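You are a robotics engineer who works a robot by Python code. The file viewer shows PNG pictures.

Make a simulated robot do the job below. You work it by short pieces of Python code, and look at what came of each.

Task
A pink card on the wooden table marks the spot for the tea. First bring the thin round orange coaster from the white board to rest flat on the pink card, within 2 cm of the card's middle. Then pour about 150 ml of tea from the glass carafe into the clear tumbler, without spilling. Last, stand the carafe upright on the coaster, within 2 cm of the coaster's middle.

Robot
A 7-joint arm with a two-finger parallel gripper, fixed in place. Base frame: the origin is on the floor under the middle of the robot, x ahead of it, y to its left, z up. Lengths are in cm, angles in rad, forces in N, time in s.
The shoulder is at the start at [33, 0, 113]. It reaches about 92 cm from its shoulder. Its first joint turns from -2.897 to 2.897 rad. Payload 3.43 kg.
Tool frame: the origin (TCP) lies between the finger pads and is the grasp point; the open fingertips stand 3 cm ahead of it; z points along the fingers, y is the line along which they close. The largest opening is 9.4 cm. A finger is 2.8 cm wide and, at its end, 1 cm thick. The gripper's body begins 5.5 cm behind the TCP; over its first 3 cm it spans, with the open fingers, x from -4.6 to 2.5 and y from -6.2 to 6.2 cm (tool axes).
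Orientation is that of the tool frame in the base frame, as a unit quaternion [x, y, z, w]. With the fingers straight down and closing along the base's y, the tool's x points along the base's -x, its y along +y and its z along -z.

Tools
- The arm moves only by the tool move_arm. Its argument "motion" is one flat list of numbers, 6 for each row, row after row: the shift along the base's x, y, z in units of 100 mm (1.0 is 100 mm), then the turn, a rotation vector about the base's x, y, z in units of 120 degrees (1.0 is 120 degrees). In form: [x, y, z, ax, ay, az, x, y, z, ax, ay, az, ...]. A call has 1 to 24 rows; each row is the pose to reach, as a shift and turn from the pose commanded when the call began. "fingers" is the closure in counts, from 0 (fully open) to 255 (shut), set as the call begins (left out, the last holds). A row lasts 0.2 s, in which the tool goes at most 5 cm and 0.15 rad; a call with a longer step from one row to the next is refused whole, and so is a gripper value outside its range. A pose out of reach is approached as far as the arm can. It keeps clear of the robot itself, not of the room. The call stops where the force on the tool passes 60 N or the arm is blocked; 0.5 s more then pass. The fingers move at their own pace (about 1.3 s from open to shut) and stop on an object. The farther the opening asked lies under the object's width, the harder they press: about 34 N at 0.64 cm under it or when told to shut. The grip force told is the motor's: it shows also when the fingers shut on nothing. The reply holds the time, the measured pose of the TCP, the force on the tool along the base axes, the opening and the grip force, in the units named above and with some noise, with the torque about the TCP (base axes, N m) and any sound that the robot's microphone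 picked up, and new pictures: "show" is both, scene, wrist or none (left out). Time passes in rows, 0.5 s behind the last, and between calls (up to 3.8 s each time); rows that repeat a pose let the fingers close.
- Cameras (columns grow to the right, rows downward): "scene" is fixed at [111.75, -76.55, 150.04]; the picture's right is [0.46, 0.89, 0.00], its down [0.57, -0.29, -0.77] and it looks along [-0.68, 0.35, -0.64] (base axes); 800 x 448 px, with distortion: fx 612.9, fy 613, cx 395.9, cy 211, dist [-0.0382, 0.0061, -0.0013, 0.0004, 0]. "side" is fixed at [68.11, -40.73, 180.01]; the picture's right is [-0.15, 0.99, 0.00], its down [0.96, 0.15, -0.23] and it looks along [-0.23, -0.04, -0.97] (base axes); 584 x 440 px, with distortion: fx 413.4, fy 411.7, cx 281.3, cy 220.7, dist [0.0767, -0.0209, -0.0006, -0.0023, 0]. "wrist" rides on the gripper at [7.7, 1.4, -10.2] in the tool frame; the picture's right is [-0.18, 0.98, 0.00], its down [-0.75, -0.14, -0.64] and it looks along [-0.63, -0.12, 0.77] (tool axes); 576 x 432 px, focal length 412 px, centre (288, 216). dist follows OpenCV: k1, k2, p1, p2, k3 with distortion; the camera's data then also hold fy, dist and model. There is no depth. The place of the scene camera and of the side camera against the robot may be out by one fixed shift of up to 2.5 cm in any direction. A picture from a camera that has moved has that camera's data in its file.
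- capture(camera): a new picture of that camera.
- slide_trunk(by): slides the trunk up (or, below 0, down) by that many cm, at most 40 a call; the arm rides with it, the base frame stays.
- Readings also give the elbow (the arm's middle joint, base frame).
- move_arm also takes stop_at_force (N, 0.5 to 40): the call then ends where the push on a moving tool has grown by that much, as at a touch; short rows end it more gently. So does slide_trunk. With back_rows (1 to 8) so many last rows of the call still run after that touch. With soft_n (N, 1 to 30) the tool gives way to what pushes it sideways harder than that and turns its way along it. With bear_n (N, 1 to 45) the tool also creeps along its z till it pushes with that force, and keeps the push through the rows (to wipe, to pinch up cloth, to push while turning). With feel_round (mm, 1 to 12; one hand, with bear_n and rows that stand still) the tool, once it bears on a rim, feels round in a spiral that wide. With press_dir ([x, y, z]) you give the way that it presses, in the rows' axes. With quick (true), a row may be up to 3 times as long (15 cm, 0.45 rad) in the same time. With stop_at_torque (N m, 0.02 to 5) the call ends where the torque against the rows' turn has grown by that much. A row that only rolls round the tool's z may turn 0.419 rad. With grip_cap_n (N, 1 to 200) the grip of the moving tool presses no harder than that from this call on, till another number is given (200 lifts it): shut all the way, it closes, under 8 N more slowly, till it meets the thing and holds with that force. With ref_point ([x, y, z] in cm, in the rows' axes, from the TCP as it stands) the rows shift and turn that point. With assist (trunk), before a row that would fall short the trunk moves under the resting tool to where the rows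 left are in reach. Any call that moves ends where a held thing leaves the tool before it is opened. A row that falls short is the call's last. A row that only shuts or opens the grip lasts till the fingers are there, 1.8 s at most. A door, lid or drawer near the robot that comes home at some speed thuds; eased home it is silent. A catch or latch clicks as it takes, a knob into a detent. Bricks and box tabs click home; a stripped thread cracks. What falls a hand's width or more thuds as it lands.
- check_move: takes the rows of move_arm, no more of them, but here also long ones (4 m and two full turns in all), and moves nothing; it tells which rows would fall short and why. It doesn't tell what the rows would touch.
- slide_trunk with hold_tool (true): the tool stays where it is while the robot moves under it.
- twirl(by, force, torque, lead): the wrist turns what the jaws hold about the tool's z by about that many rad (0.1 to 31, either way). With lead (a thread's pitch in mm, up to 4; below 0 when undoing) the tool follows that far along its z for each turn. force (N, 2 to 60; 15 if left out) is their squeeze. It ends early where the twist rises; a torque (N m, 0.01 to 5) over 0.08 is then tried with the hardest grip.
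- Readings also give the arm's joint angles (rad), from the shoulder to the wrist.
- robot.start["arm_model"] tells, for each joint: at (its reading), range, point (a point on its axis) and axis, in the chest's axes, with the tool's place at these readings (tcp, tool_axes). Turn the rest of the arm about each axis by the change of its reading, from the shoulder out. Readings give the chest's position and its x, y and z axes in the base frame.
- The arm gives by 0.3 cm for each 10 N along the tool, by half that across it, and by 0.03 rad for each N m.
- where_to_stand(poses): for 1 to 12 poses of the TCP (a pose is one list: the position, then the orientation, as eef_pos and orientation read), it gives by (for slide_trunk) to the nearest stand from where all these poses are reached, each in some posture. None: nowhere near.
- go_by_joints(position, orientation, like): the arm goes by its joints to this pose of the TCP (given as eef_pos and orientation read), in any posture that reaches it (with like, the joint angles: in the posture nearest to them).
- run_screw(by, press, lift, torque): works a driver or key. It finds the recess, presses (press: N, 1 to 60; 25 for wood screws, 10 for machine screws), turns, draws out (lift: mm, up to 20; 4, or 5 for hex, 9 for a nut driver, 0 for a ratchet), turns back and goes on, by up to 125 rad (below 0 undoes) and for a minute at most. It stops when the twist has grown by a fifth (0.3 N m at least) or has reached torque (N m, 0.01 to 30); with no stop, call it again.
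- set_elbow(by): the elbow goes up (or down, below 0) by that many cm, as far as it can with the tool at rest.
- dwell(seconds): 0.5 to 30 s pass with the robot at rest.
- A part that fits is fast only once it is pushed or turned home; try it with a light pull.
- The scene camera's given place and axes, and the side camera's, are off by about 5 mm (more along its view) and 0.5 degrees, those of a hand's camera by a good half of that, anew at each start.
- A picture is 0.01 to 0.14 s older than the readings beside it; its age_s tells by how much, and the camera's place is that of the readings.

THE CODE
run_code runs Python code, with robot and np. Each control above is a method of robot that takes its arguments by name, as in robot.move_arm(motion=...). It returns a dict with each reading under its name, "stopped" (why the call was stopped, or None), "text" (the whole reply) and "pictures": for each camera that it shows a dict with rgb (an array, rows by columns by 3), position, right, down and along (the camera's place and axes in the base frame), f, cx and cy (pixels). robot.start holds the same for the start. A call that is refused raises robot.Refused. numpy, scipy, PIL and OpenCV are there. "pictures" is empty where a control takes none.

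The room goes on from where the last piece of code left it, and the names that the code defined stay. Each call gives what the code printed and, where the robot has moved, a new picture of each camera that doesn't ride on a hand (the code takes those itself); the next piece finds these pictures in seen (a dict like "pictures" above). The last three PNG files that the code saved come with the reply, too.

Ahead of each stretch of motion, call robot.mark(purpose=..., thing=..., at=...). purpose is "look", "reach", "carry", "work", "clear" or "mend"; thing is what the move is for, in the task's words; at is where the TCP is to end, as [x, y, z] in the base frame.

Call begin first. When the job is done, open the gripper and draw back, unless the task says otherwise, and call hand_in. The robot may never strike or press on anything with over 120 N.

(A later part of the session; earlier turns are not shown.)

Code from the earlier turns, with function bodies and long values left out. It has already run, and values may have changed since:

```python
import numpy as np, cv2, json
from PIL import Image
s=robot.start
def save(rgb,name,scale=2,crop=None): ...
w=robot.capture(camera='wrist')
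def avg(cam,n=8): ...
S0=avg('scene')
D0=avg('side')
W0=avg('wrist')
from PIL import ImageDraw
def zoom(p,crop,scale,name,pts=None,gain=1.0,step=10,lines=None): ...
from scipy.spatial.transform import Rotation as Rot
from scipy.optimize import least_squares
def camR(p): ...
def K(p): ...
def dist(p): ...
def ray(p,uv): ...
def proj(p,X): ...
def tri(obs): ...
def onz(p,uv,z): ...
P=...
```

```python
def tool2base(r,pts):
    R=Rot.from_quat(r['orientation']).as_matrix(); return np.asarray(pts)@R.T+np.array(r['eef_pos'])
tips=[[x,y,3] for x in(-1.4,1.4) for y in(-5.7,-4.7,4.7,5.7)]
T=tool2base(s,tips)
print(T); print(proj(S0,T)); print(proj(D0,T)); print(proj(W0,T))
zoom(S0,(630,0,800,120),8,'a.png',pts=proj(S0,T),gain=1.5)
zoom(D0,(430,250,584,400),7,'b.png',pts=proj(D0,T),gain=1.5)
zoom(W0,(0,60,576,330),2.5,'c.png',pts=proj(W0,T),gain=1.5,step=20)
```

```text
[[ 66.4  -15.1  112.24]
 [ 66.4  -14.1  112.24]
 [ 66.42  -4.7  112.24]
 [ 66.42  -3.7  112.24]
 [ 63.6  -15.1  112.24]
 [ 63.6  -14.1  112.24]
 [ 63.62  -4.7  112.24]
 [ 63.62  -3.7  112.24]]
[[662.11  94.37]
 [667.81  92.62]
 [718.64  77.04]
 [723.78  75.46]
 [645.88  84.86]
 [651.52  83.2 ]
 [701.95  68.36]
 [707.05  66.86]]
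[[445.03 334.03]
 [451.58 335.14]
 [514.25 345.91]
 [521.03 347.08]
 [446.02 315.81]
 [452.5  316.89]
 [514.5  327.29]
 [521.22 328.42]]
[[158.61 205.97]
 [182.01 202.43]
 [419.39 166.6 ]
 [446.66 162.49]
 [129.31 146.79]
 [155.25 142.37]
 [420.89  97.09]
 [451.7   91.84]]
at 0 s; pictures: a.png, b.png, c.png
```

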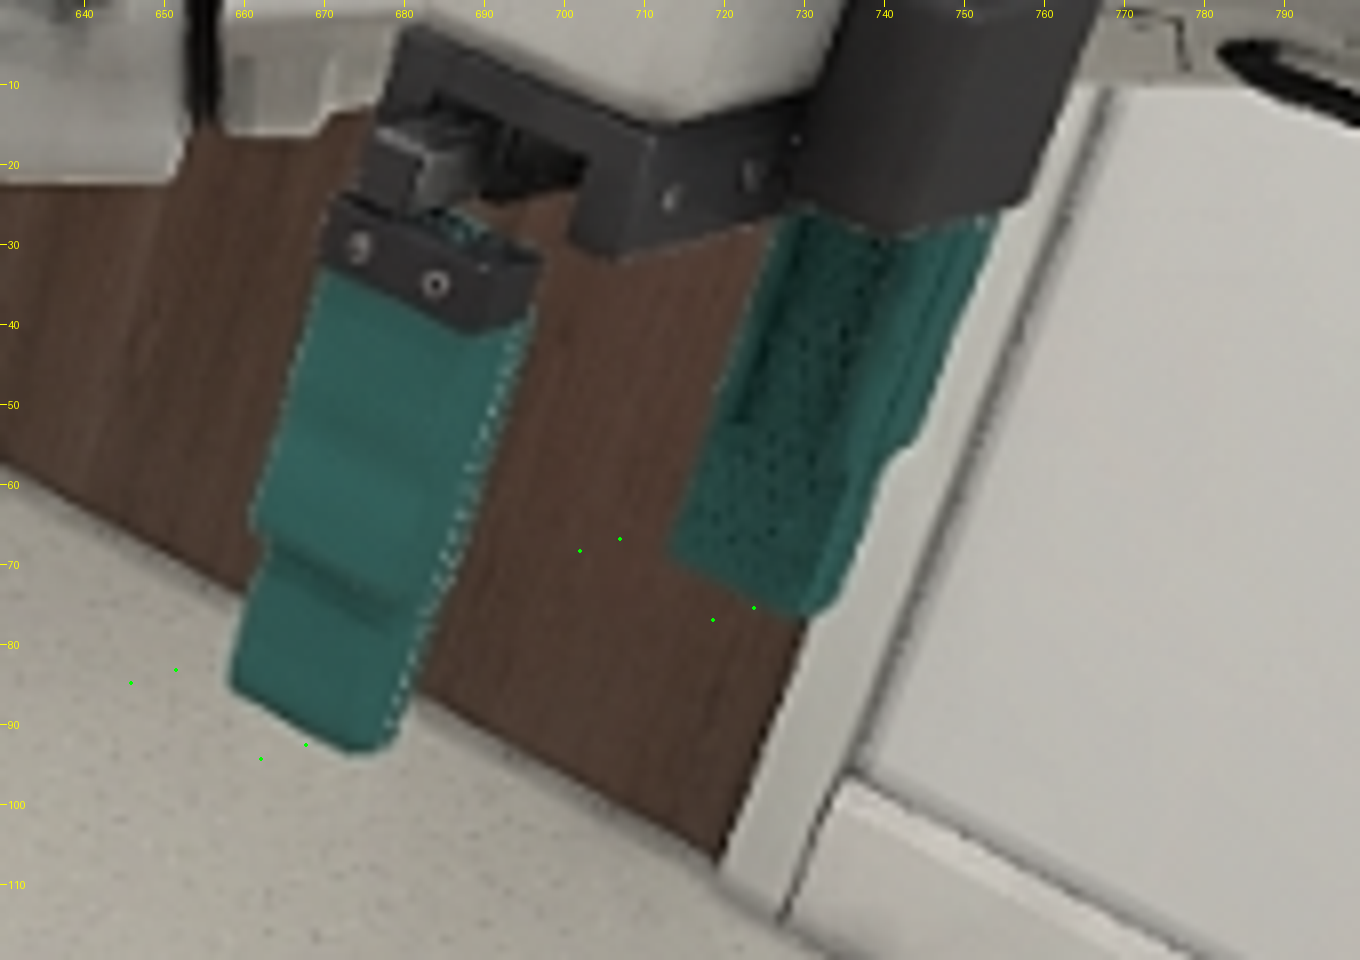

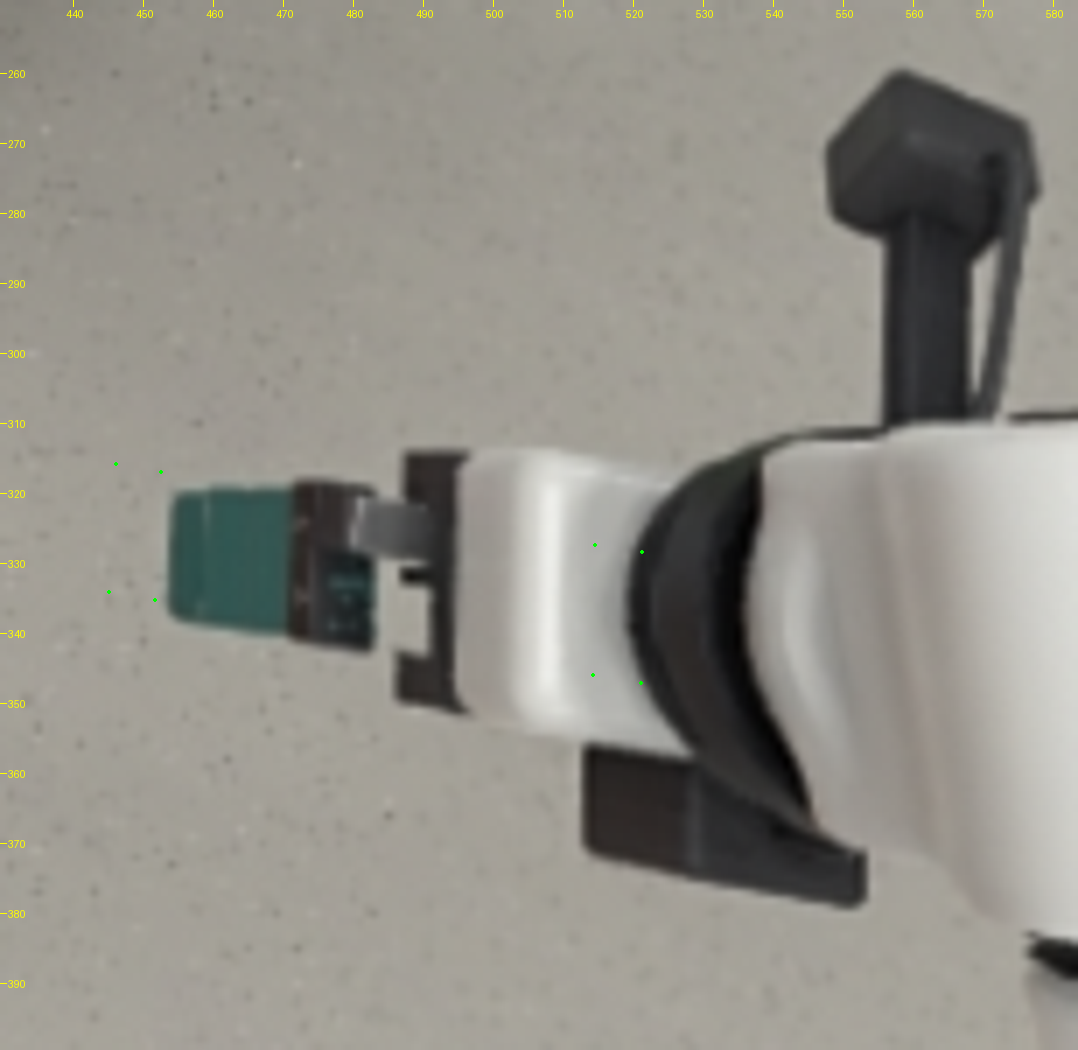

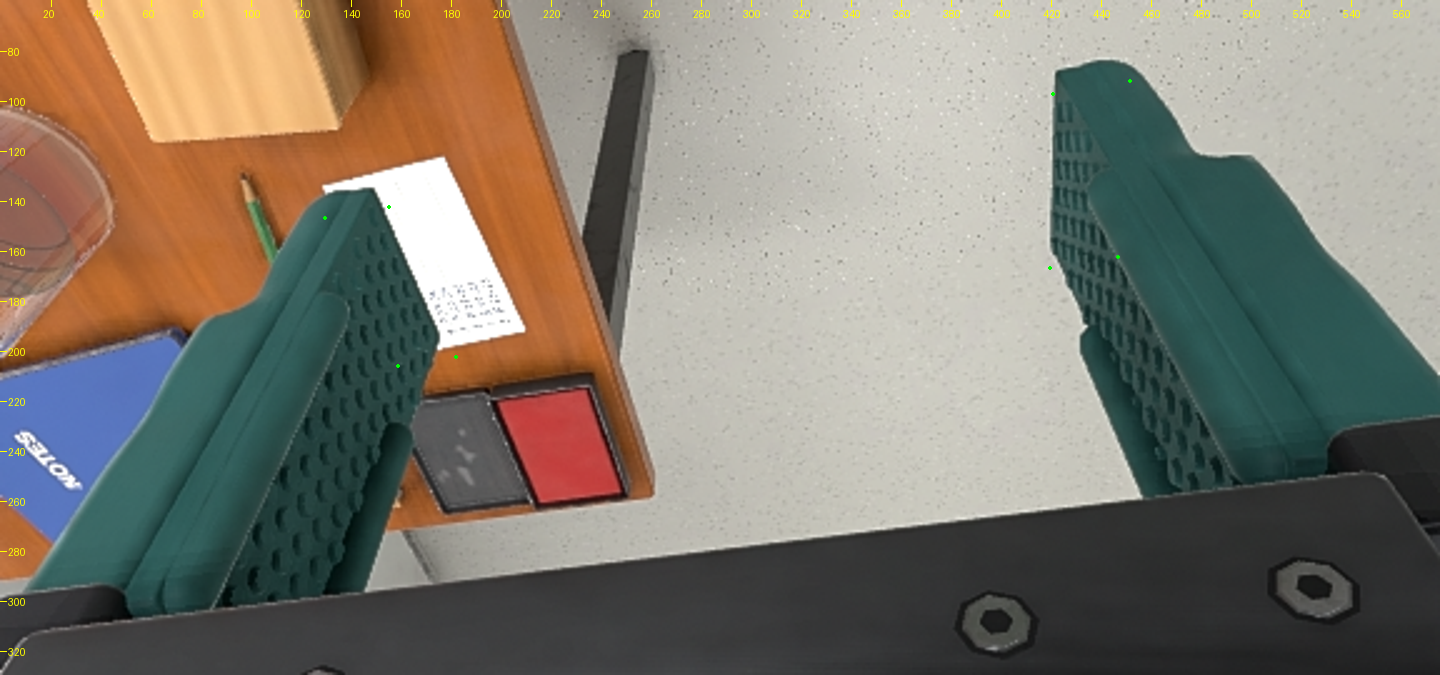

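```python
PB={
'h1':((160.7,376.6),(132.8,217.7),None),'s1':((95.4,308.9),(122.6,149.5),None),'s2':((111.9,394.5),(106.2,213.7),None),
's3':((135.1,398.6),(115.1,223.7),None),'s4':((372.7,307.1),(258.2,245.3),None),'s5':((411.6,281.9),(290.8,242.4),None),
'g1':((388.3,249.8),(296.8,209.7),None),'g2':((361,212.4),(303.1,167.3),None),'g3':((243.3,240.7),(223.1,147.7),None),
's6':((166.9,197.7),(200.3,79.2),None),'s7':((111.6,213.9),(162.8,73.7),None),'s8':((73.6,188.6),(151.4,32.6),None),
'h2':((108.6,178.9),(175.9,36.2),None),'s9':((150.1,167.7),(205.1,40.3),None),'s10':((188.6,157.4),(233.4,44.2),None),
'h3':((226,147.7),(261.4,48.7),None),'s11':((481,255),(345.5,250.4),None),'s12':((429,197.5),(353.7,182.8),None)}
PB.update(P)
def adjust(p,dp,dr):
    q=dict(p); q['position']=np.array(p['position'])+dp
    R=camR(p)@Rot.from_rotvec(dr).as_matrix().T
    q['right'],q['down'],q['along']=R; return q
# wrist cam in tool frame
Rt0=Rot.from_quat(s['orientation']).as_matrix()
print('wrist cam in tool',Rt0.T@(W0['position']-np.array(s['eef_pos'])), camR(W0)@Rt0)
def wadj(p,x,Rt):
    return adjust(p,Rt@x[:3],Rt@x[3:6])
obs=[]
for k,(a,b,c) in PB.items():
    if a: obs.append((k,'S',a))
    if b: obs.append((k,'D',b))
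    if c: obs.append((k,'W0',c))
known=[('S',tool2base(s,[1.4,4.7,3]),(713,68.5),1),('S',tool2base(s,[-1.4,4.7,3]),(729.5,77),1),('S',tool2base(s,[-1.4,-4.7,3]),(679,92.5),1),
('S',tool2base(s,[1.4,-5.6,2.9]),(658,85.3),1.5),('D',tool2base(s,[1.4,-5.6,2.9]),(453.7,319.5),1),('D',tool2base(s,[-1.4,-5.6,2.9]),(453.3,337.5),1),
('W0',tool2base(s,[1.4,-4.7,3]),(149,135),3),('W0',tool2base(s,[-1.4,-4.7,3]),(175,194),3),('W0',tool2base(s,[1.4,4.7,3]),(422,88),3),('W0',tool2base(s,[-1.4,4.7,3]),(420,159),3)]
wr={'W0':(W0,Rt0)}
table_pts=['card1','card2','card3','pap1','pap2']; board_pts=['h1','g1','g2','g3','h2','h3']
def bundle(verbose=True):
    names=sorted({k for k,_,_ in obs}); wn=list(wr)
    base={'S':S0,'D':D0,**{k:v[0] for k,v in wr.items()}}
    X0=np.array([tri([(base[c],uv) for kk,c,uv in obs if kk==k])[0] for k in names])
    n0=23+6*len(wn)
    def cams(x):
        C={'S':adjust(S0,x[0:3]+x[3:6],x[6:9]),'D':adjust(D0,x[0:3]+x[9:12],x[12:15])}
        for i,k in enumerate(wn):
            e=x[23+6*i:29+6*i]
            C[k]=adjust(wadj(wr[k][0],x[15:21],wr[k][1]),e[:3],e[3:])
        return C
    def res(x):
        C=cams(x); X=x[n0:].reshape(-1,3); r=[]
        for k,c,uv in obs: r+=list((proj(C[c],X[names.index(k)])[0]-uv)/(0.5 if c in 'SD' else 0.8))
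        for c,Xk,uv,sg in known: r+=list((proj(C[c],Xk)[0]-uv)/sg)
        r+=list(x[0:3]/1.5)+list(x[3:6]/0.4)+list(x[6:9]/0.006)+list(x[9:12]/0.4)+list(x[12:15]/0.006)+list(x[15:18]/0.25)+list(x[18:21]/0.004)
        for i in range(len(wn)):
            e=x[23+6*i:29+6*i]; r+=list(e[:3]/0.05)+list(e[3:]/0.0015)
        r+=[(X[names.index(k)][2]-x[21])/0.05 for k in table_pts]+[(X[names.index(k)][2]-x[22])/0.05 for k in board_pts]
        return np.array(r)
    x0=np.r_[np.zeros(21),72,74,np.zeros(6*len(wn)),X0.ravel()]
    o=least_squares(res,x0,loss='soft_l1',f_scale=2)
    x=o.x; C=cams(x); X=dict(zip(names,x[n0:].reshape(-1,3)))
    if verbose:
        cov=np.linalg.inv(o.jac.T@o.jac)
        print('cost',o.cost,'n',len(o.fun)-len(x)); print('shift',x[:3],'S',x[3:6],np.degrees(x[6:9]),'D',x[9:12],np.degrees(x[12:15]),'W',x[15:18],np.degrees(x[18:21])); print('table',x[21],'board',x[22],'sd',np.sqrt(np.diag(cov))[21:23])
        for k in names: 
            i=n0+3*names.index(k)
            print(k,X[k],np.sqrt(np.diag(cov))[i:i+3],[ (c,np.round(proj(C[c],X[k])[0]-uv,1)) for kk,c,uv in obs if kk==k])
        for c,Xk,uv,sg in known: print(c,proj(C[c],Xk)[0]-uv)
    return x,C,X
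xb,C,XP=bundle()
```

```text
wrist cam in tool [  7.89   1.4  -10.12] [[-0.18  0.98  0.  ]
 [-0.75 -0.14 -0.64]
 [-0.63 -0.12  0.77]]
cost 10.710233715379317 n 69
shift [-0.7  -0.99 -0.14] S [-0.28 -0.09 -0.01] [-0.01  0.01 -0.09] D [0.22 0.02 0.  ] [-0.08 -0.08 -0.01] W [-0.32  0.02  0.06] [ 0.01 -0.14 -0.18]
table 72.24606586101507 board 74.89811566688124 sd [0.38 0.43]
blkA [ 66.89 -29.49  78.28] [0.13 0.18 0.32] [('S', array([0.5, 0.1])), ('D', array([-0.3,  0.1])), ('W0', array([-0.4, -0.5]))]
blkB [ 76.31 -30.51  78.37] [0.15 0.18 0.32] [('S', array([ 0. , -0.1])), ('D', array([-0.3, -0.1])), ('W0', array([0.4, 0.1]))]
blkC [ 75.37 -39.91  78.27] [0.16 0.24 0.34] [('S', array([-0.4, -0.1])), ('D', array([0.1, 0.2])), ('W0', array([0.5, 0.3]))]
blkD [ 65.85 -38.92  78.14] [0.15 0.25 0.42] [('D', array([0. , 0.4])), ('W0', array([-0.2, -0.3]))]
card1 [ 53.42 -36.8   72.25] [0.22 0.24 0.38] [('S', array([-0.1,  0. ])), ('D', array([0.1, 0. ]))]
card2 [ 53.3  -24.17  72.25] [0.21 0.19 0.38] [('S', array([0.1, 0.1])), ('D', array([-0. , -0.2]))]
card3 [ 60.85 -24.13  72.25] [0.18 0.18 0.38] [('S', array([0.3, 0.3])), ('D', array([-0.1, -0.6]))]
g1 [ 39.66 -42.1   74.9 ] [0.32 0.3  0.43] [('S', array([0.1, 0.1])), ('D', array([-0. , -0.1]))]
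g2 [ 27.86 -42.03  74.89] [0.42 0.32 0.43] [('S', array([-0.3, -0.2])), ('D', array([0.2, 0.5]))]
g3 [ 25.43 -64.36  74.9 ] [0.47 0.47 0.43] [('S', array([0.1, 0.2])), ('D', array([-0. , -0.3]))]
h1 [ 48.33 -83.7   74.9 ] [0.35 0.6  0.43] [('S', array([ 0., -0.])), ('D', array([-0., -0.]))]
h2 [ -5.84 -83.67  74.9 ] [0.77 0.68 0.43] [('S', array([0.1, 0. ])), ('D', array([-0.2, -0.1]))]
h3 [ -5.85 -58.94  74.9 ] [0.75 0.49 0.43] [('S', array([-0., -0.])), ('D', array([0., 0.]))]
pap1 [ 81.95 -35.93  72.24] [0.19 0.22 0.38] [('S', array([-0.2, -0.2])), ('D', array([-0.1,  0.2])), ('W0', array([0.3, 0.3]))]
pap2 [ 81.4  -28.39  72.24] [0.18 0.19 0.38] [('S', array([ 0. , -0.1])), ('D', array([-0.1,  0.1])), ('W0', array([-0.1, -0.1]))]
pen [ 80.19 -39.88  72.52] [0.19 0.25 0.39] [('S', array([-0.1,  0.2])), ('D', array([ 0.6, -0.3])), ('W0', array([-0.3,  0.5]))]
s1 [ 30.35 -90.58  75.02] [0.49 0.68 0.48] [('S', array([-0., -0.])), ('D', array([0.1, 0. ]))]
s10 [ -6.11 -67.11  74.77] [0.82 0.55 0.55] [('S', array([0.1, 0. ])), ('D', array([-0.1, -0. ]))]
s11 [ 48.48 -28.24  74.98] [0.27 0.22 0.43] [('S', array([0.1, 0. ])), ('D', array([-0.1, -0.2]))]
s12 [ 30.04 -28.22  74.93] [0.43 0.25 0.48] [('S', array([0.1, 0. ])), ('D', array([-0.1, -0.1]))]
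s2 [ 48.34 -90.54  75.  ] [0.37 0.66 0.46] [('S', array([0., 0.])), ('D', array([-0., -0.]))]
s3 [ 50.58 -87.68  75.06] [0.35 0.63 0.46] [('S', array([0.1, 0. ])), ('D', array([-0.1, -0.1]))]
s4 [ 50.63 -50.51  75.11] [0.27 0.34 0.42] [('S', array([0., 0.])), ('D', array([-0., -0.]))]
s5 [ 48.64 -42.32  75.14] [0.27 0.29 0.42] [('S', array([-0.1, -0. ])), ('D', array([0.1, 0.1]))]
s6 [  6.48 -74.2   75.16] [0.68 0.58 0.51] [('S', array([-0., -0.])), ('D', array([0., 0.]))]
s7 [  6.52 -84.74  75.11] [0.69 0.67 0.52] [('S', array([-0.1, -0. ])), ('D', array([0.1, 0.1]))]
s8 [ -5.71 -90.57  74.95] [0.82 0.74 0.55] [('S', array([-0.1, -0.1])), ('D', array([0.2, 0.1]))]
s9 [ -5.97 -75.26  74.85] [0.82 0.61 0.55] [('S', array([0.1, 0. ])), ('D', array([-0.1, -0.1]))]
S [-0.45 -0.11]
S [0.06 0.09]
S [0.16 0.28]
S [-0.3  -1.16]
D [0.46 0.02]
D [-0.05  0.41]
W0 [ 0.77 -1.29]
W0 [2.36 1.64]
W0 [-1.67 -0.17]
W0 [-1.46  0.49]
at 0 s; pictures: none, as the robot has not moved
```

```python
S=C['S'];D=C['D'];W=C['W0']
zoom(S0,(150,230,370,350),6,'a.png',gain=1.3)
zoom(S0,(295,310,380,410),11,'b.png',gain=1.5,step=5)
zoom(S0,(400,315,520,448),8,'c.png',gain=1.5,step=5)
def blob(p,roi,fn):
    rgb=np.asarray(p['rgb'],float); m=fn(rgb); mm=np.zeros(m.shape,bool); mm[roi[1]:roi[3],roi[0]:roi[2]]=True
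    return m&mm
from scipy import ndimage as ndi
def subpix_contour(field,level,roi,up=8):
    f=field[roi[1]:roi[3],roi[0]:roi[2]].astype(np.float32)
    f=cv2.resize(f,None,fx=up,fy=up,interpolation=cv2.INTER_CUBIC)
    cs,_=cv2.findContours((f>level).astype(np.uint8),cv2.RETR_EXTERNAL,cv2.CHAIN_APPROX_NONE)
    c=max(cs,key=cv2.contourArea)[:,0,:].astype(float)
    return (c+0.5)/up-0.5+np.array(roi[:2])
def fitcirc(Q):
    A=np.c_[2*Q[:,0],2*Q[:,1],np.ones(len(Q))]; b=(Q[:,:2]**2).sum(1); x=np.linalg.lstsq(A,b,rcond=None)[0]
    r=np.sqrt(x[2]+x[0]**2+x[1]**2); return x[:2],r,np.std(np.linalg.norm(Q[:,:2]-x[:2],axis=1)-r)
for cam,p0,roi in [(S,S0,(155,285,212,332)),(D,D0,(145,160,185,196))]:
    g=p0['rgb'][...,1]; sub=g[roi[1]:roi[3],roi[0]:roi[2]]
    lev=(np.percentile(sub,10)+np.percentile(sub,65))/2
    c=subpix_contour(-g,-lev,roi)
    if cam is D: c=c[c[:,1]<188]
    for z in (74.9,75.2,75.5):
        Q=np.array([onz(cam,uv,z) for uv in c[::4]]); print(z,fitcirc(Q))
```

```text
74.9 (array([ 36.87, -77.79]), np.float64(3.4037660512911065), np.float64(0.024190081128997325))
75.2 (array([ 37.17, -77.79]), np.float64(3.3901480869473777), np.float64(0.024093300193612905))
75.5 (array([ 37.46, -77.79]), np.float64(3.3765301226032354), np.float64(0.02399651925822874))
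74.9 (array([ 37.01, -77.81]), np.float64(3.3754482865855264), np.float64(0.020341965000619557))
75.2 (array([ 37.09, -77.7 ]), np.float64(3.365801670640226), np.float64(0.020283830167178968))
75.5 (array([ 37.18, -77.6 ]), np.float64(3.3561550546966696), np.float64(0.020225695333738143))
at 0 s; pictures: a.png, b.png, c.png
```

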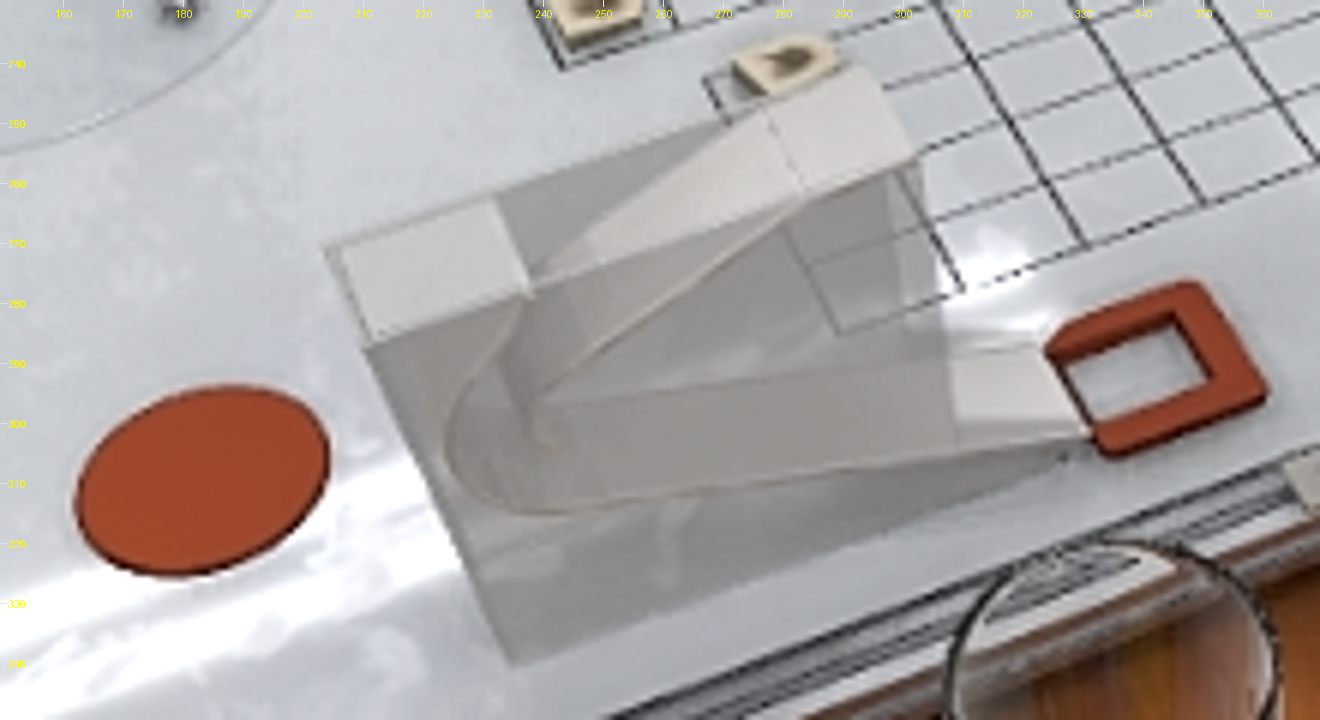

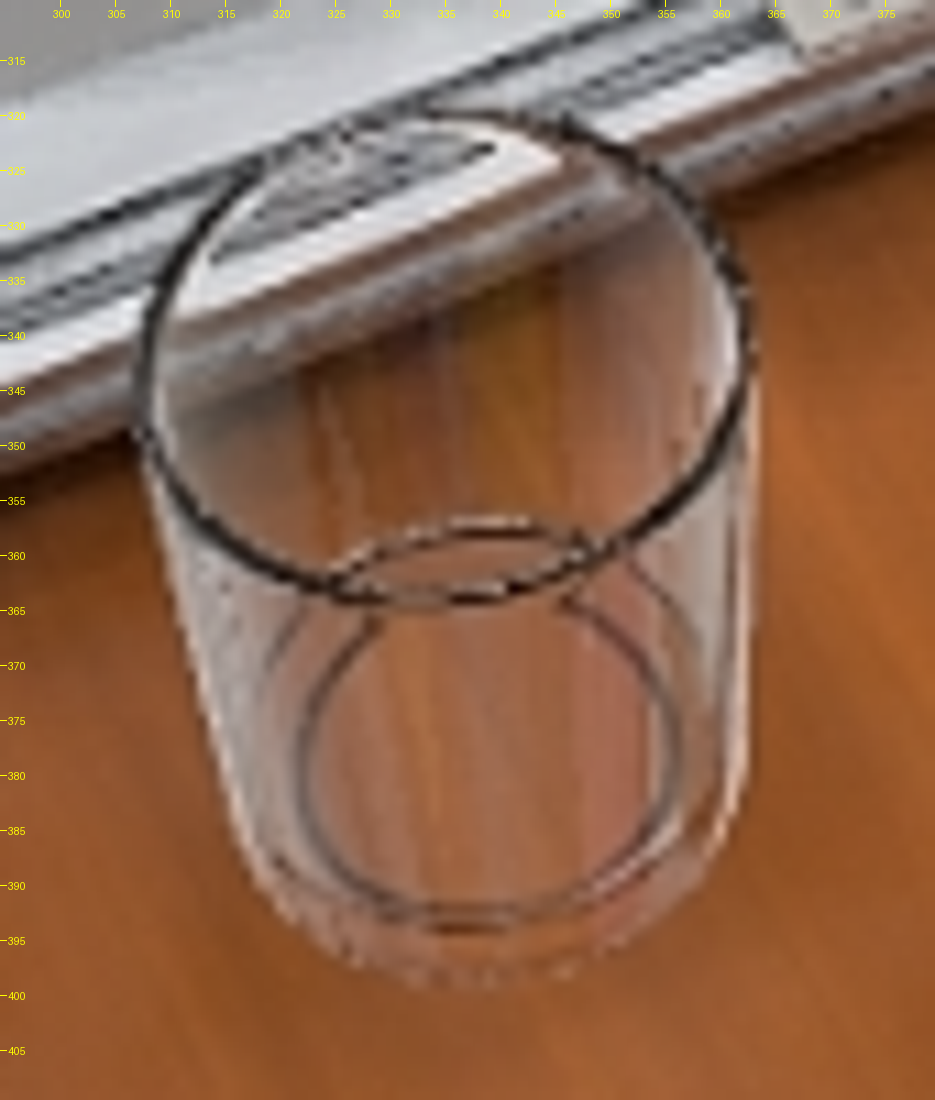

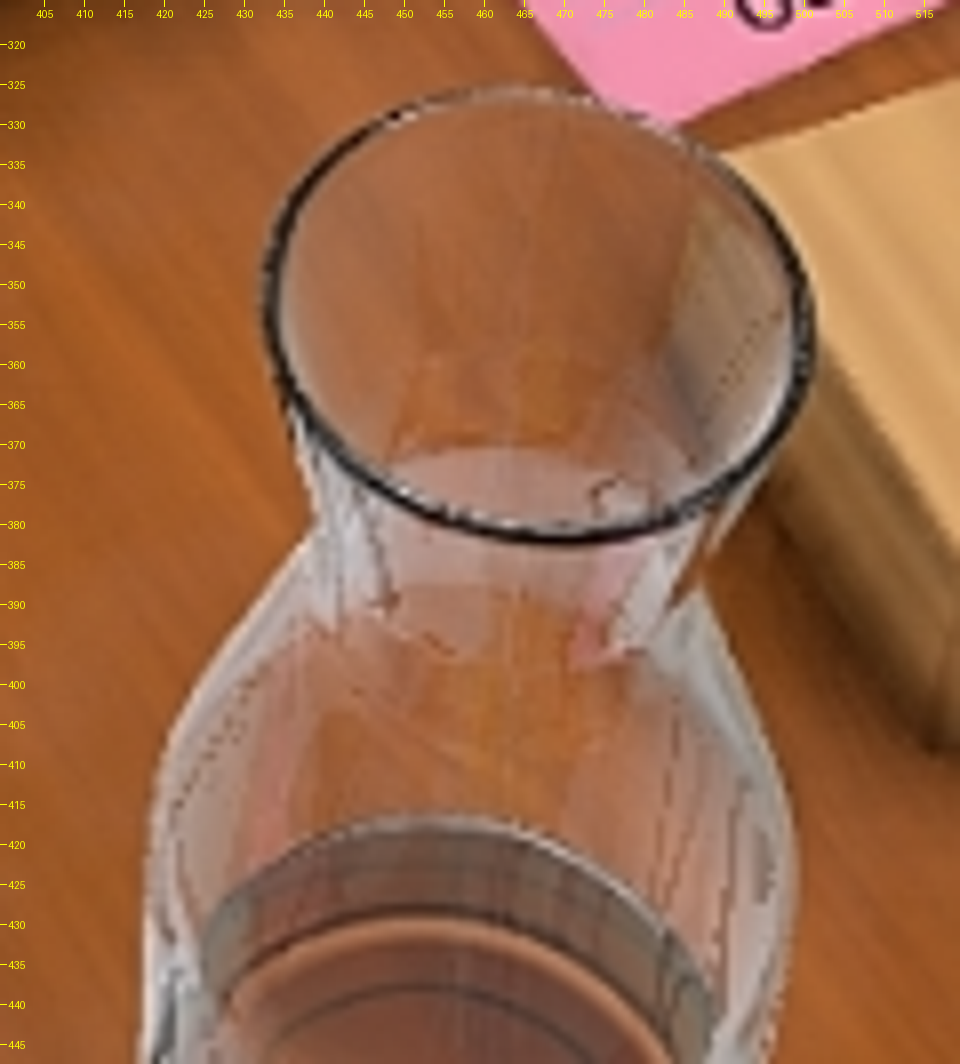

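```python
def unz(pts,crop,scale): return np.array(pts,float)/scale-0.5+np.array(crop[:2])
def circ(c,r,z,n=120):
    a=np.linspace(0,2*np.pi,n); return np.c_[c[0]+r*np.cos(a),c[1]+r*np.sin(a),np.full(n,z)]
def fitrim(views,x0):
    def res(x):
        r=[]
        for cam,pts in views:
            Q=np.array([onz(cam,uv,x[2]) for uv in pts]); r+=list(np.linalg.norm(Q[:,:2]-x[:2],axis=1)-x[3])
        return r
    o=least_squares(res,x0); return o.x,np.std(o.fun)
tS=unz([(143,400),(160,305),(230,195),(440,114),(570,128),(690,210),(745,330),(720,450),(600,550),(460,600),(330,590),(200,520)],(295,310),11)
tD=unz([(78,150),(100,90),(160,62),(215,85),(240,145),(215,200),(160,223),(100,205)],(180,240),5)
print('tumbler rim',fitrim([(S,tS),(D,tD)],[57,-60,82,3.7]))
cS=unz([(270,295),(300,195),(400,117),(520,93),(640,120),(760,215),(806,330),(770,440),(680,515),(560,540),(440,515),(320,430)],(400,315),8)
cD=unz([(95,645),(120,575),(190,543),(255,575),(282,645),(255,715),(185,746),(120,715)],(180,240),5)
print('carafe rim',fitrim([(S,cS),(D,cD)],[77,-57,92,3.7]))
# ramp
rS=unz([(322,245),(365,347),(920,160),(868,68),(513,665),(1270,395),(1190,280)],(150,230),6)
rD=unz([(412,322),(403,388),(675,428),(682,358),(485,447),(848,513),(860,430)],(70,120),4.5)
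for a,b in zip(rS,rD): print('ramp',*tri([(S,a),(D,b)]))
# posts
for nm,uv in [('post near foot',(404,299)),('post far foot',(97,417))]: print(nm,onz(S,uv,75))
print('side post foot',onz(D,(273,251),74.9),onz(D,(281.5,252.5),74.9), onz(D,(93,218),74.9))
print('board corner',onz(D,(356.5,264),74.9),onz(D,(380,55),74.9))
print('table edge',onz(D,(366,240),72.25),onz(D,(346,438),72.25),onz(D,(20,260),72.25),onz(D,(90,0),72.25))
for z in range(100,160,5): print(z,onz(D,(280,136),z),onz(D,(283,109),z),onz(D,(0,66),z),onz(D,(0,88),z))
zoom(D0,(185,240,245,300),16,'a.png',gain=1.5,step=5)
zoom(D0,(190,325,265,400),13,'b.png',gain=1.5,step=5)
zoom(W0,(0,80,80,220),7,'c.png',gain=1.5,step=5)
```

```text
tumbler rim (array([ 58.74, -60.15,  81.13,   3.86]), np.float64(0.053870643608065205))
carafe rim (array([ 78.51, -52.37,  96.84,   3.56]), np.float64(0.059500296738858115))
ramp [ 43.55 -73.62  87.86] [0.03, 0.03]
ramp [ 46.95 -73.48  87.48] [0.02, 0.02]
ramp [ 46.78 -59.61  87.16] [0.13, 0.13]
ramp [ 43.19 -59.76  87.42] [0.02, 0.02]
ramp [ 46.99 -72.23  75.2 ] [0.09, 0.09]
ramp [ 47.6  -51.1   75.23] [0.04, 0.04]
ramp [ 42.63 -51.24  75.24] [0.05, 0.05]
post near foot [ 51.33 -45.18  75.  ]
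post far foot [ 51.15 -92.94  75.  ]
side post foot [ 51.5  -46.52  74.9 ] [ 51.55 -44.31  74.9 ] [ 49.95 -93.57  74.9 ]
board corner [ 51.55 -25.03  74.9 ] [ -8.88 -25.36  74.9 ]
table edge [ 44.42 -22.85  72.25] [ 92.13 -22.71  72.25] [  63.   -109.81   72.25] [ -15.06 -111.62   72.25]
100 [ 31.18 -47.74 100.  ] [ 25.04 -48.05 100.  ] [  25.12 -107.76  100.  ] [  30.02 -106.34  100.  ]
105 [ 33.46 -47.36 105.  ] [ 27.7  -47.65 105.  ] [  27.79 -103.63  105.  ] [  32.38 -102.3   105.  ]
110 [ 35.75 -46.98 110.  ] [ 30.37 -47.25 110.  ] [ 30.45 -99.49 110.  ] [ 34.73 -98.25 110.  ]
115 [ 38.03 -46.6  115.  ] [ 33.04 -46.85 115.  ] [ 33.11 -95.35 115.  ] [ 37.09 -94.2  115.  ]
120 [ 40.31 -46.22 120.  ] [ 35.7  -46.46 120.  ] [ 35.77 -91.22 120.  ] [ 39.44 -90.16 120.  ]
125 [ 42.59 -45.85 125.  ] [ 38.37 -46.06 125.  ] [ 38.43 -87.08 125.  ] [ 41.8  -86.11 125.  ]
130 [ 44.87 -45.47 130.  ] [ 41.04 -45.66 130.  ] [ 41.09 -82.95 130.  ] [ 44.15 -82.06 130.  ]
135 [ 47.15 -45.09 135.  ] [ 43.7  -45.26 135.  ] [ 43.75 -78.81 135.  ] [ 46.5  -78.01 135.  ]
140 [ 49.44 -44.71 140.  ] [ 46.37 -44.87 140.  ] [ 46.41 -74.67 140.  ] [ 48.86 -73.97 140.  ]
145 [ 51.72 -44.33 145.  ] [ 49.04 -44.47 145.  ] [ 49.07 -70.54 145.  ] [ 51.21 -69.92 145.  ]
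150 [ 54.   -43.95 150.  ] [ 51.7  -44.07 150.  ] [ 51.73 -66.4  150.  ] [ 53.57 -65.87 150.  ]
155 [ 56.28 -43.58 155.  ] [ 54.37 -43.67 155.  ] [ 54.4  -62.27 155.  ] [ 55.92 -61.83 155.  ]
at 0 s; pictures: a.png, b.png, c.png
```

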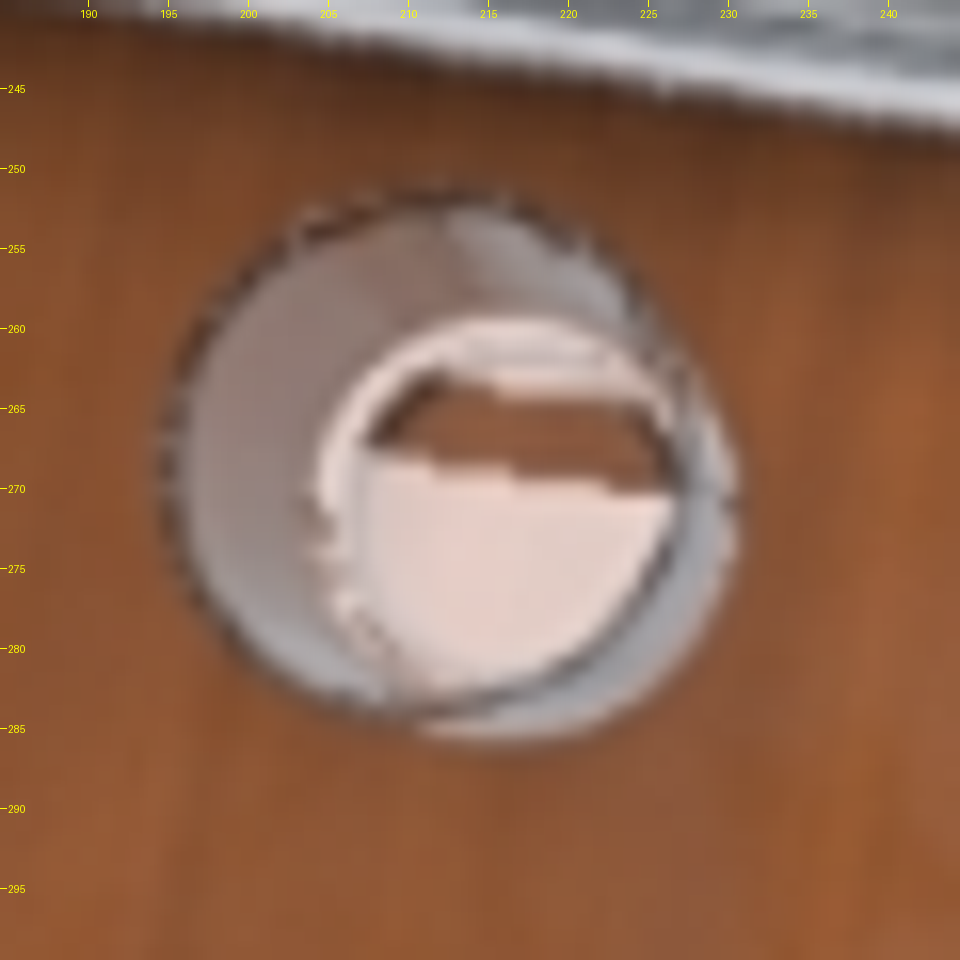

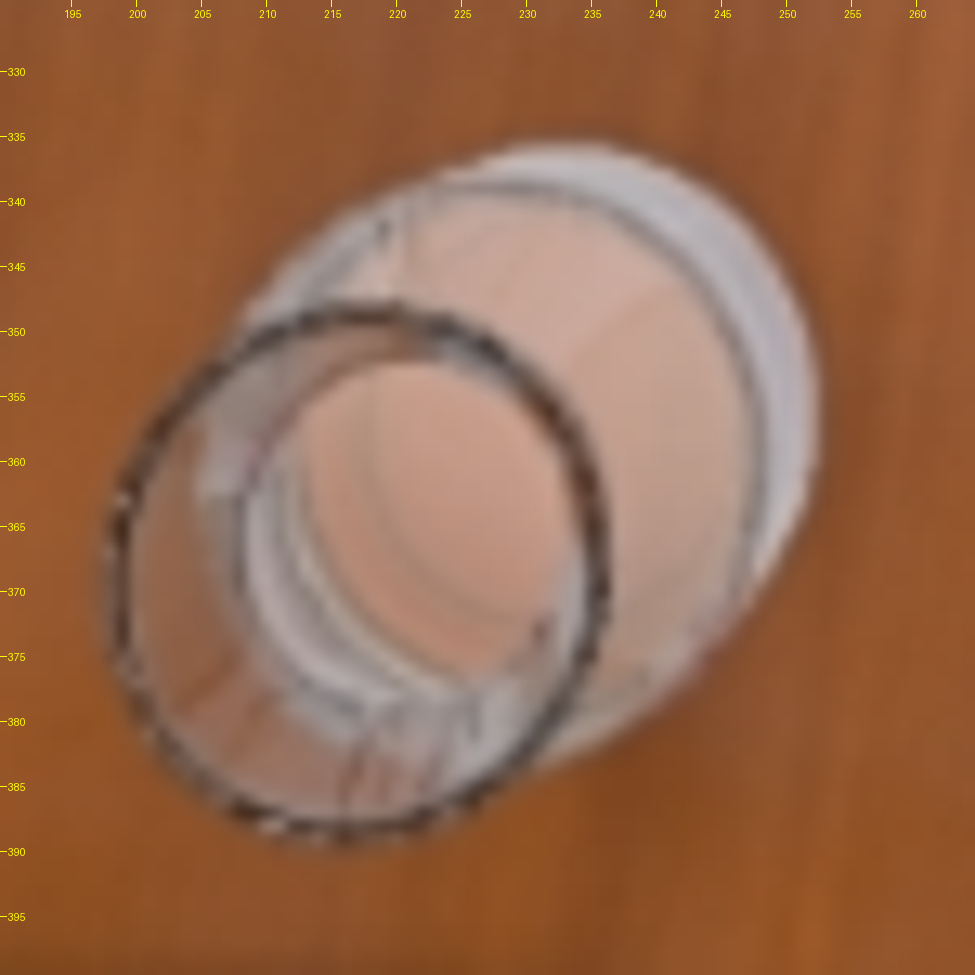

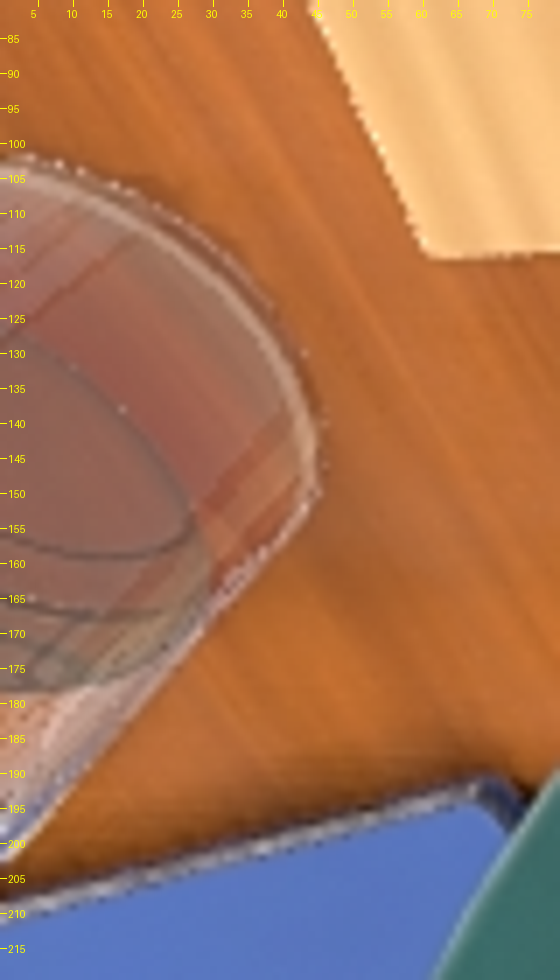

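```python
am=s['arm_model']; Q0=np.array(am['at']); PT=np.array(am['point']); AX=np.array(am['axis']); AX=AX/np.linalg.norm(AX,axis=1)[:,None]; RNG=np.array(am['range'])
TA=np.array(am['tool_axes']).T
def fk(q,chest):
    R=np.eye(3);t=np.zeros(3);pts=[];axs=[];Rs=[]
    for i in range(7):
        p=R@PT[i]+t; a=R@AX[i]; pts.append(p+chest); axs.append(a)
        Ri=Rot.from_rotvec(a*(q[i]-Q0[i])).as_matrix(); R=Ri@R; t=Ri@(t-p)+p; Rs.append((R,t+chest))
    return R@np.array(am['tcp'])+t+chest,R@TA,np.array(pts),np.array(axs),Rs
CH=np.array(s['chest position'])
p,R,pts,axs,_=fk(np.zeros(7),np.zeros(3)); print(p,R);print(pts);print(axs)
for q4 in (0.035,0.1,0.2,0.3,0.4,0.5,0.6,0.8,1.0,2.0,2.56):
    q=np.zeros(7);q[3]=q4; print(q4,np.linalg.norm(fk(q,np.zeros(3))[2][5]-PT[1]))
def toolR(az,lean,flip=False):
    # az: azimuth (deg) the fingers point to; lean from straight down; camera on the upper side unless flip
    a=np.radians(az);l=np.radians(lean);h=np.array([np.cos(a),np.sin(a),0])
    z=h*np.sin(l)+np.array([0,0,-np.cos(l)]); x=h*np.cos(l)+np.array([0,0,np.sin(l)])
    if flip: x=-x
    return np.c_[x,np.cross(z,x),z]
def quat(R): return [float(v) for v in Rot.from_matrix(R).as_quat()]
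CO=np.array([37.05,-77.75,74.9])
for az in (-90,-75,-60,-45):
  for lean in (15,20,25,30,35,40,45):
    out=[]
    for flip in (False,True):
        R=toolR(az,lean,flip); corner=np.array([1.4 if flip else -1.4,0,3]); tcp=CO-R@corner
        r=robot.where_to_stand(poses=[[float(v) for v in tcp]+quat(R)])
        out.append(r['text'])
    wrist=tcp-R[:,2]*20.5
    print(az,lean,np.hypot(*(wrist[:2]-CH[:2])).round(1),out)
```

```text
[  0.01  -6.47 -90.47] [[-1.  0.  0.]
 [ 0.  1. -0.]
 [-0. -0. -1.]]
[[ -0.02  -0.01  10.03]
 [ -0.02  -0.01   0.03]
 [ -0.01   0.   -11.1 ]
 [  3.75  -0.   -37.07]
 [ -0.01   0.   -47.6 ]
 [ -0.01  -6.47 -69.97]
 [ -0.    -6.46 -76.97]]
[[ 0.  0. -1.]
 [ 0. -1. -0.]
 [ 0.  0. -1.]
 [-0. -1. -0.]
 [ 0.  0. -1.]
 [-0. -1. -0.]
 [ 0. -0. -1.]]
0.035 70.41655764746531
0.1 70.58343946555073
0.2 70.6963093087614
0.3 70.63456638409696
0.4 70.39837051436085
0.5 69.9883332761469
0.6 69.40551705434899
0.8 67.72804099993185
1.0 65.38338237573993
2.0 44.75327707498709
2.56 28.309952594026466
-90 15 73.1 ['by: None', 'by: None']
-90 20 71.1 ['by: None', 'by: None']
-90 25 69.1 ['by: None', 'by: None']
-90 30 67.3 ['by: -10.0', 'by: -10.0']
-90 35 65.5 ['by: -10.0', 'by: -10.0']
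-90 40 63.8 ['by: -20.0', 'by: -20.0']
-90 45 62.2 ['by: -20.0', 'by: -20.0']
-75 15 73.2 ['by: None', 'by: None']
-75 20 71.2 ['by: None', 'by: None']
-75 25 69.3 ['by: None', 'by: None']
-75 30 67.5 ['by: -10.0', 'by: -10.0']
-75 35 65.8 ['by: -10.0', 'by: -10.0']
-75 40 64.1 ['by: -20.0', 'by: -20.0']
-75 45 62.6 ['by: -20.0', 'by: -20.0']
-60 15 73.6 ['by: None', 'by: None']
-60 20 71.9 ['by: None', 'by: None']
-60 25 70.2 ['by: None', 'by: None']
-60 30 68.6 ['by: None', 'by: None']
-60 35 67.0 ['by: -10.0', 'by: -10.0']
-60 40 65.6 ['by: -20.0', 'by: -20.0']
-60 45 64.3 ['by: -20.0', 'by: -20.0']
-45 15 74.3 ['by: None', 'by: None']
-45 20 72.9 ['by: None', 'by: None']
-45 25 71.6 ['by: None', 'by: None']
-45 30 70.3 ['by: None', 'by: None']
-45 35 69.1 ['by: None', 'by: None']
-45 40 68.0 ['by: -20.0', 'by: -20.0']
-45 45 67.0 ['by: -20.0', 'by: -20.0']
at 0 s; pictures: scene, side
```

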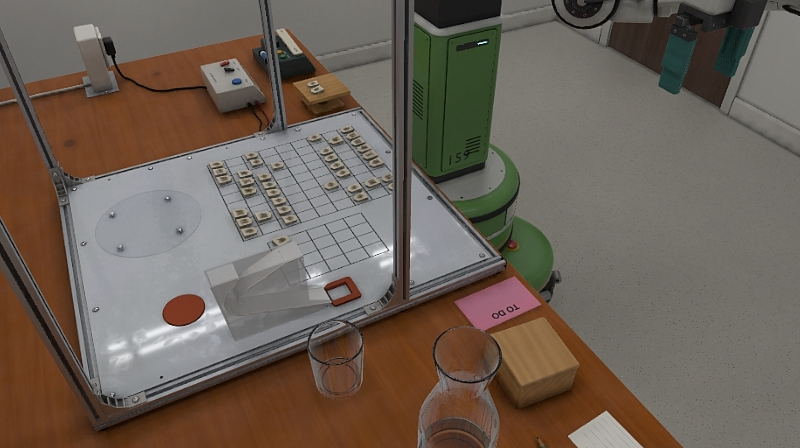

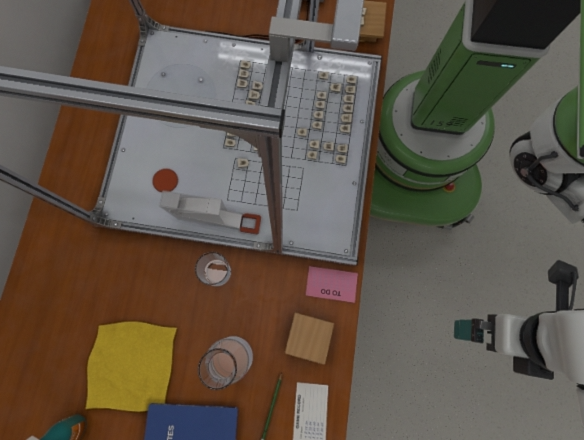

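```python
ZT=72.25
CA=np.array([78.51,-52.37]); TU=np.array([58.74,-60.15])
# silhouette points (outer edge)
silS=unz([(293,440),(302,480),(311,520),(303,545),(262,595),(215,655),(175,720),(152,800),(144,900),(142,1040),(765,470),(735,520),(712,560),(703,590),(728,640),(765,720),(792,810),(797,880),(788,960),(772,1040)],(400,315),8)
def rayrz(cam,uv,c):
    o,d=ray(cam,uv); t=np.linspace(40,140,2000); X=o+t[:,None]*d; return np.linalg.norm(X[:,:2]-c,axis=1),X[:,2]-ZT
import matplotlib; matplotlib.use('Agg'); import matplotlib.pyplot as plt
fig,ax=plt.subplots(1,2,figsize=(13,12))
for i,uv in enumerate(silS):
    r,z=rayrz(S,uv,CA); ax[0].plot(r,z,'r' if i<10 else 'b',lw=0.6)
silD=unz([(570,142),(700,175),(790,280),(822,390),(805,510),(740,620),(650,715),(550,765),(450,172),(340,220),(260,300)],(190,325),13)
for uv in silD:
    r,z=rayrz(D,uv,CA); ax[0].plot(r,z,'g',lw=0.6)
silW=unz([(10,153),(130,190),(240,270),(305,360),(322,470),(280,550),(200,645),(100,762),(10,862)],(0,80),7)
for uv in silW:
    o,d=ray(W,uv); t=np.linspace(20,90,2000); X=o+t[:,None]*d; ax[0].plot(np.linalg.norm(X[:,:2]-CA,axis=1),X[:,2]-ZT,'k',lw=0.6)
ax[0].set_xlim(0,8);ax[0].set_ylim(-2,27);ax[0].set_aspect('equal');ax[0].grid();ax[0].set_yticks(range(0,27))
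silT=unz([(135,440),(165,580),(200,720),(245,865),(330,950),(470,988),(620,950),(715,865),(747,760),(753,580),(759,420)],(295,310),11)
for i,uv in enumerate(silT):
    r,z=rayrz(S,uv,TU); ax[1].plot(r,z,'r' if i<5 else 'b',lw=0.6)
for uv in unz([(738,500),(700,620),(600,715),(480,740)],(185,240),16):
    r,z=rayrz(D,uv,TU); ax[1].plot(r,z,'g',lw=0.6)
ax[1].set_xlim(0,6);ax[1].set_ylim(-2,11);ax[1].set_aspect('equal');ax[1].grid()
plt.tight_layout();plt.savefig('a.png');plt.close()
L=[proj(S,circ(CA,4.8,ZT+h)) for h in (0.5,4,6,8,10)]
zoom(S0,(400,380,520,448),10,'b.png',gain=1.5,step=5,lines=L)
L=[proj(W,circ(CA,4.8,ZT+h)) for h in (0.5,4,6,8,10)]
zoom(W0,(0,80,80,220),7,'c.png',gain=1.5,step=5,lines=L)
```

```text
Traceback (most recent call last):
  File "code9", line 8, in <module>
    import matplotlib; matplotlib.use('Agg'); import matplotlib.pyplot as plt
    ^^^^^^^^^^^^^^^^^
ModuleNotFoundError: No module named 'matplotlib'
at 0 s; pictures: none, as the robot has not moved
```

```python
class Plot:
    def __init__(s,x0,x1,y0,y1,sc,grid=1):
        s.x0,s.y1,s.sc=x0,y1,sc; s.im=Image.new('RGB',(int((x1-x0)*sc),int((y1-y0)*sc)),'white'); s.d=ImageDraw.Draw(s.im)
        for x in np.arange(np.ceil(x0/grid)*grid,x1,grid): s.line([x,x],[y0,y1],(225,225,225)); s.d.text((s.f(x,0)[0]+2,2),'%g'%x,fill='black')
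        for y in np.arange(np.ceil(y0/grid)*grid,y1,grid): s.line([x0,x1],[y,y],(225,225,225)); s.d.text((2,s.f(0,y)[1]-10),'%g'%y,fill='black')
    def f(s,x,y): return ((x-s.x0)*s.sc,(s.y1-y)*s.sc)
    def line(s,x,y,c='black',w=1): s.d.line([s.f(a,b) for a,b in zip(x,y)],fill=c,width=w)
    def dots(s,x,y,c='black',r=1):
        for a,b in zip(x,y):
            u,v=s.f(a,b); s.d.ellipse([u-r,v-r,u+r,v+r],fill=c)
    def save(s,n): s.im.save(n)
pl=Plot(0,20,-2,27,42)
for i,uv in enumerate(silS):
    r,z=rayrz(S,uv,CA); m=r<8; pl.line(r[m],z[m],'red' if i<10 else 'blue')
silD=unz([(570,142),(700,175),(790,280),(822,390),(805,510),(740,620),(650,715),(550,765),(450,172),(340,220),(260,300)],(190,325),13)
for uv in silD:
    r,z=rayrz(D,uv,CA); m=r<8; pl.line(r[m],z[m],'green')
silW=unz([(10,153),(130,190),(240,270),(305,360),(322,470),(280,550),(200,645),(100,762),(10,862)],(0,80),7)
for uv in silW:
    o,d=ray(W,uv); t=np.linspace(20,90,2000); X=o+t[:,None]*d; r=np.linalg.norm(X[:,:2]-CA,axis=1); m=r<8; pl.line(r[m],X[m,2]-ZT,'black')
silT=unz([(135,440),(165,580),(200,720),(245,865),(330,950),(470,988),(620,950),(715,865),(747,760),(753,580),(759,420)],(295,310),11)
for i,uv in enumerate(silT):
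    r,z=rayrz(S,uv,TU); m=r<6; pl.line(r[m]+10,z[m],'red' if i<5 else 'blue')
for uv in unz([(738,500),(700,620),(600,715),(480,740)],(185,240),16):
    r,z=rayrz(D,uv,TU); m=r<6; pl.line(r[m]+10,z[m],'green')
pl.save('a.png')
L=[proj(S,circ(CA,4.8,ZT+h)) for h in (0.5,4,6,8,10)]
zoom(S0,(400,380,520,448),10,'b.png',gain=1.5,step=5,lines=L)
L=[proj(W,circ(CA,4.8,ZT+h)) for h in (0.5,4,6,8,10)]
zoom(W0,(0,80,80,220),7,'c.png',gain=1.5,step=5,lines=L)
```

```text
at 0 s; pictures: a.png, b.png, c.png
```

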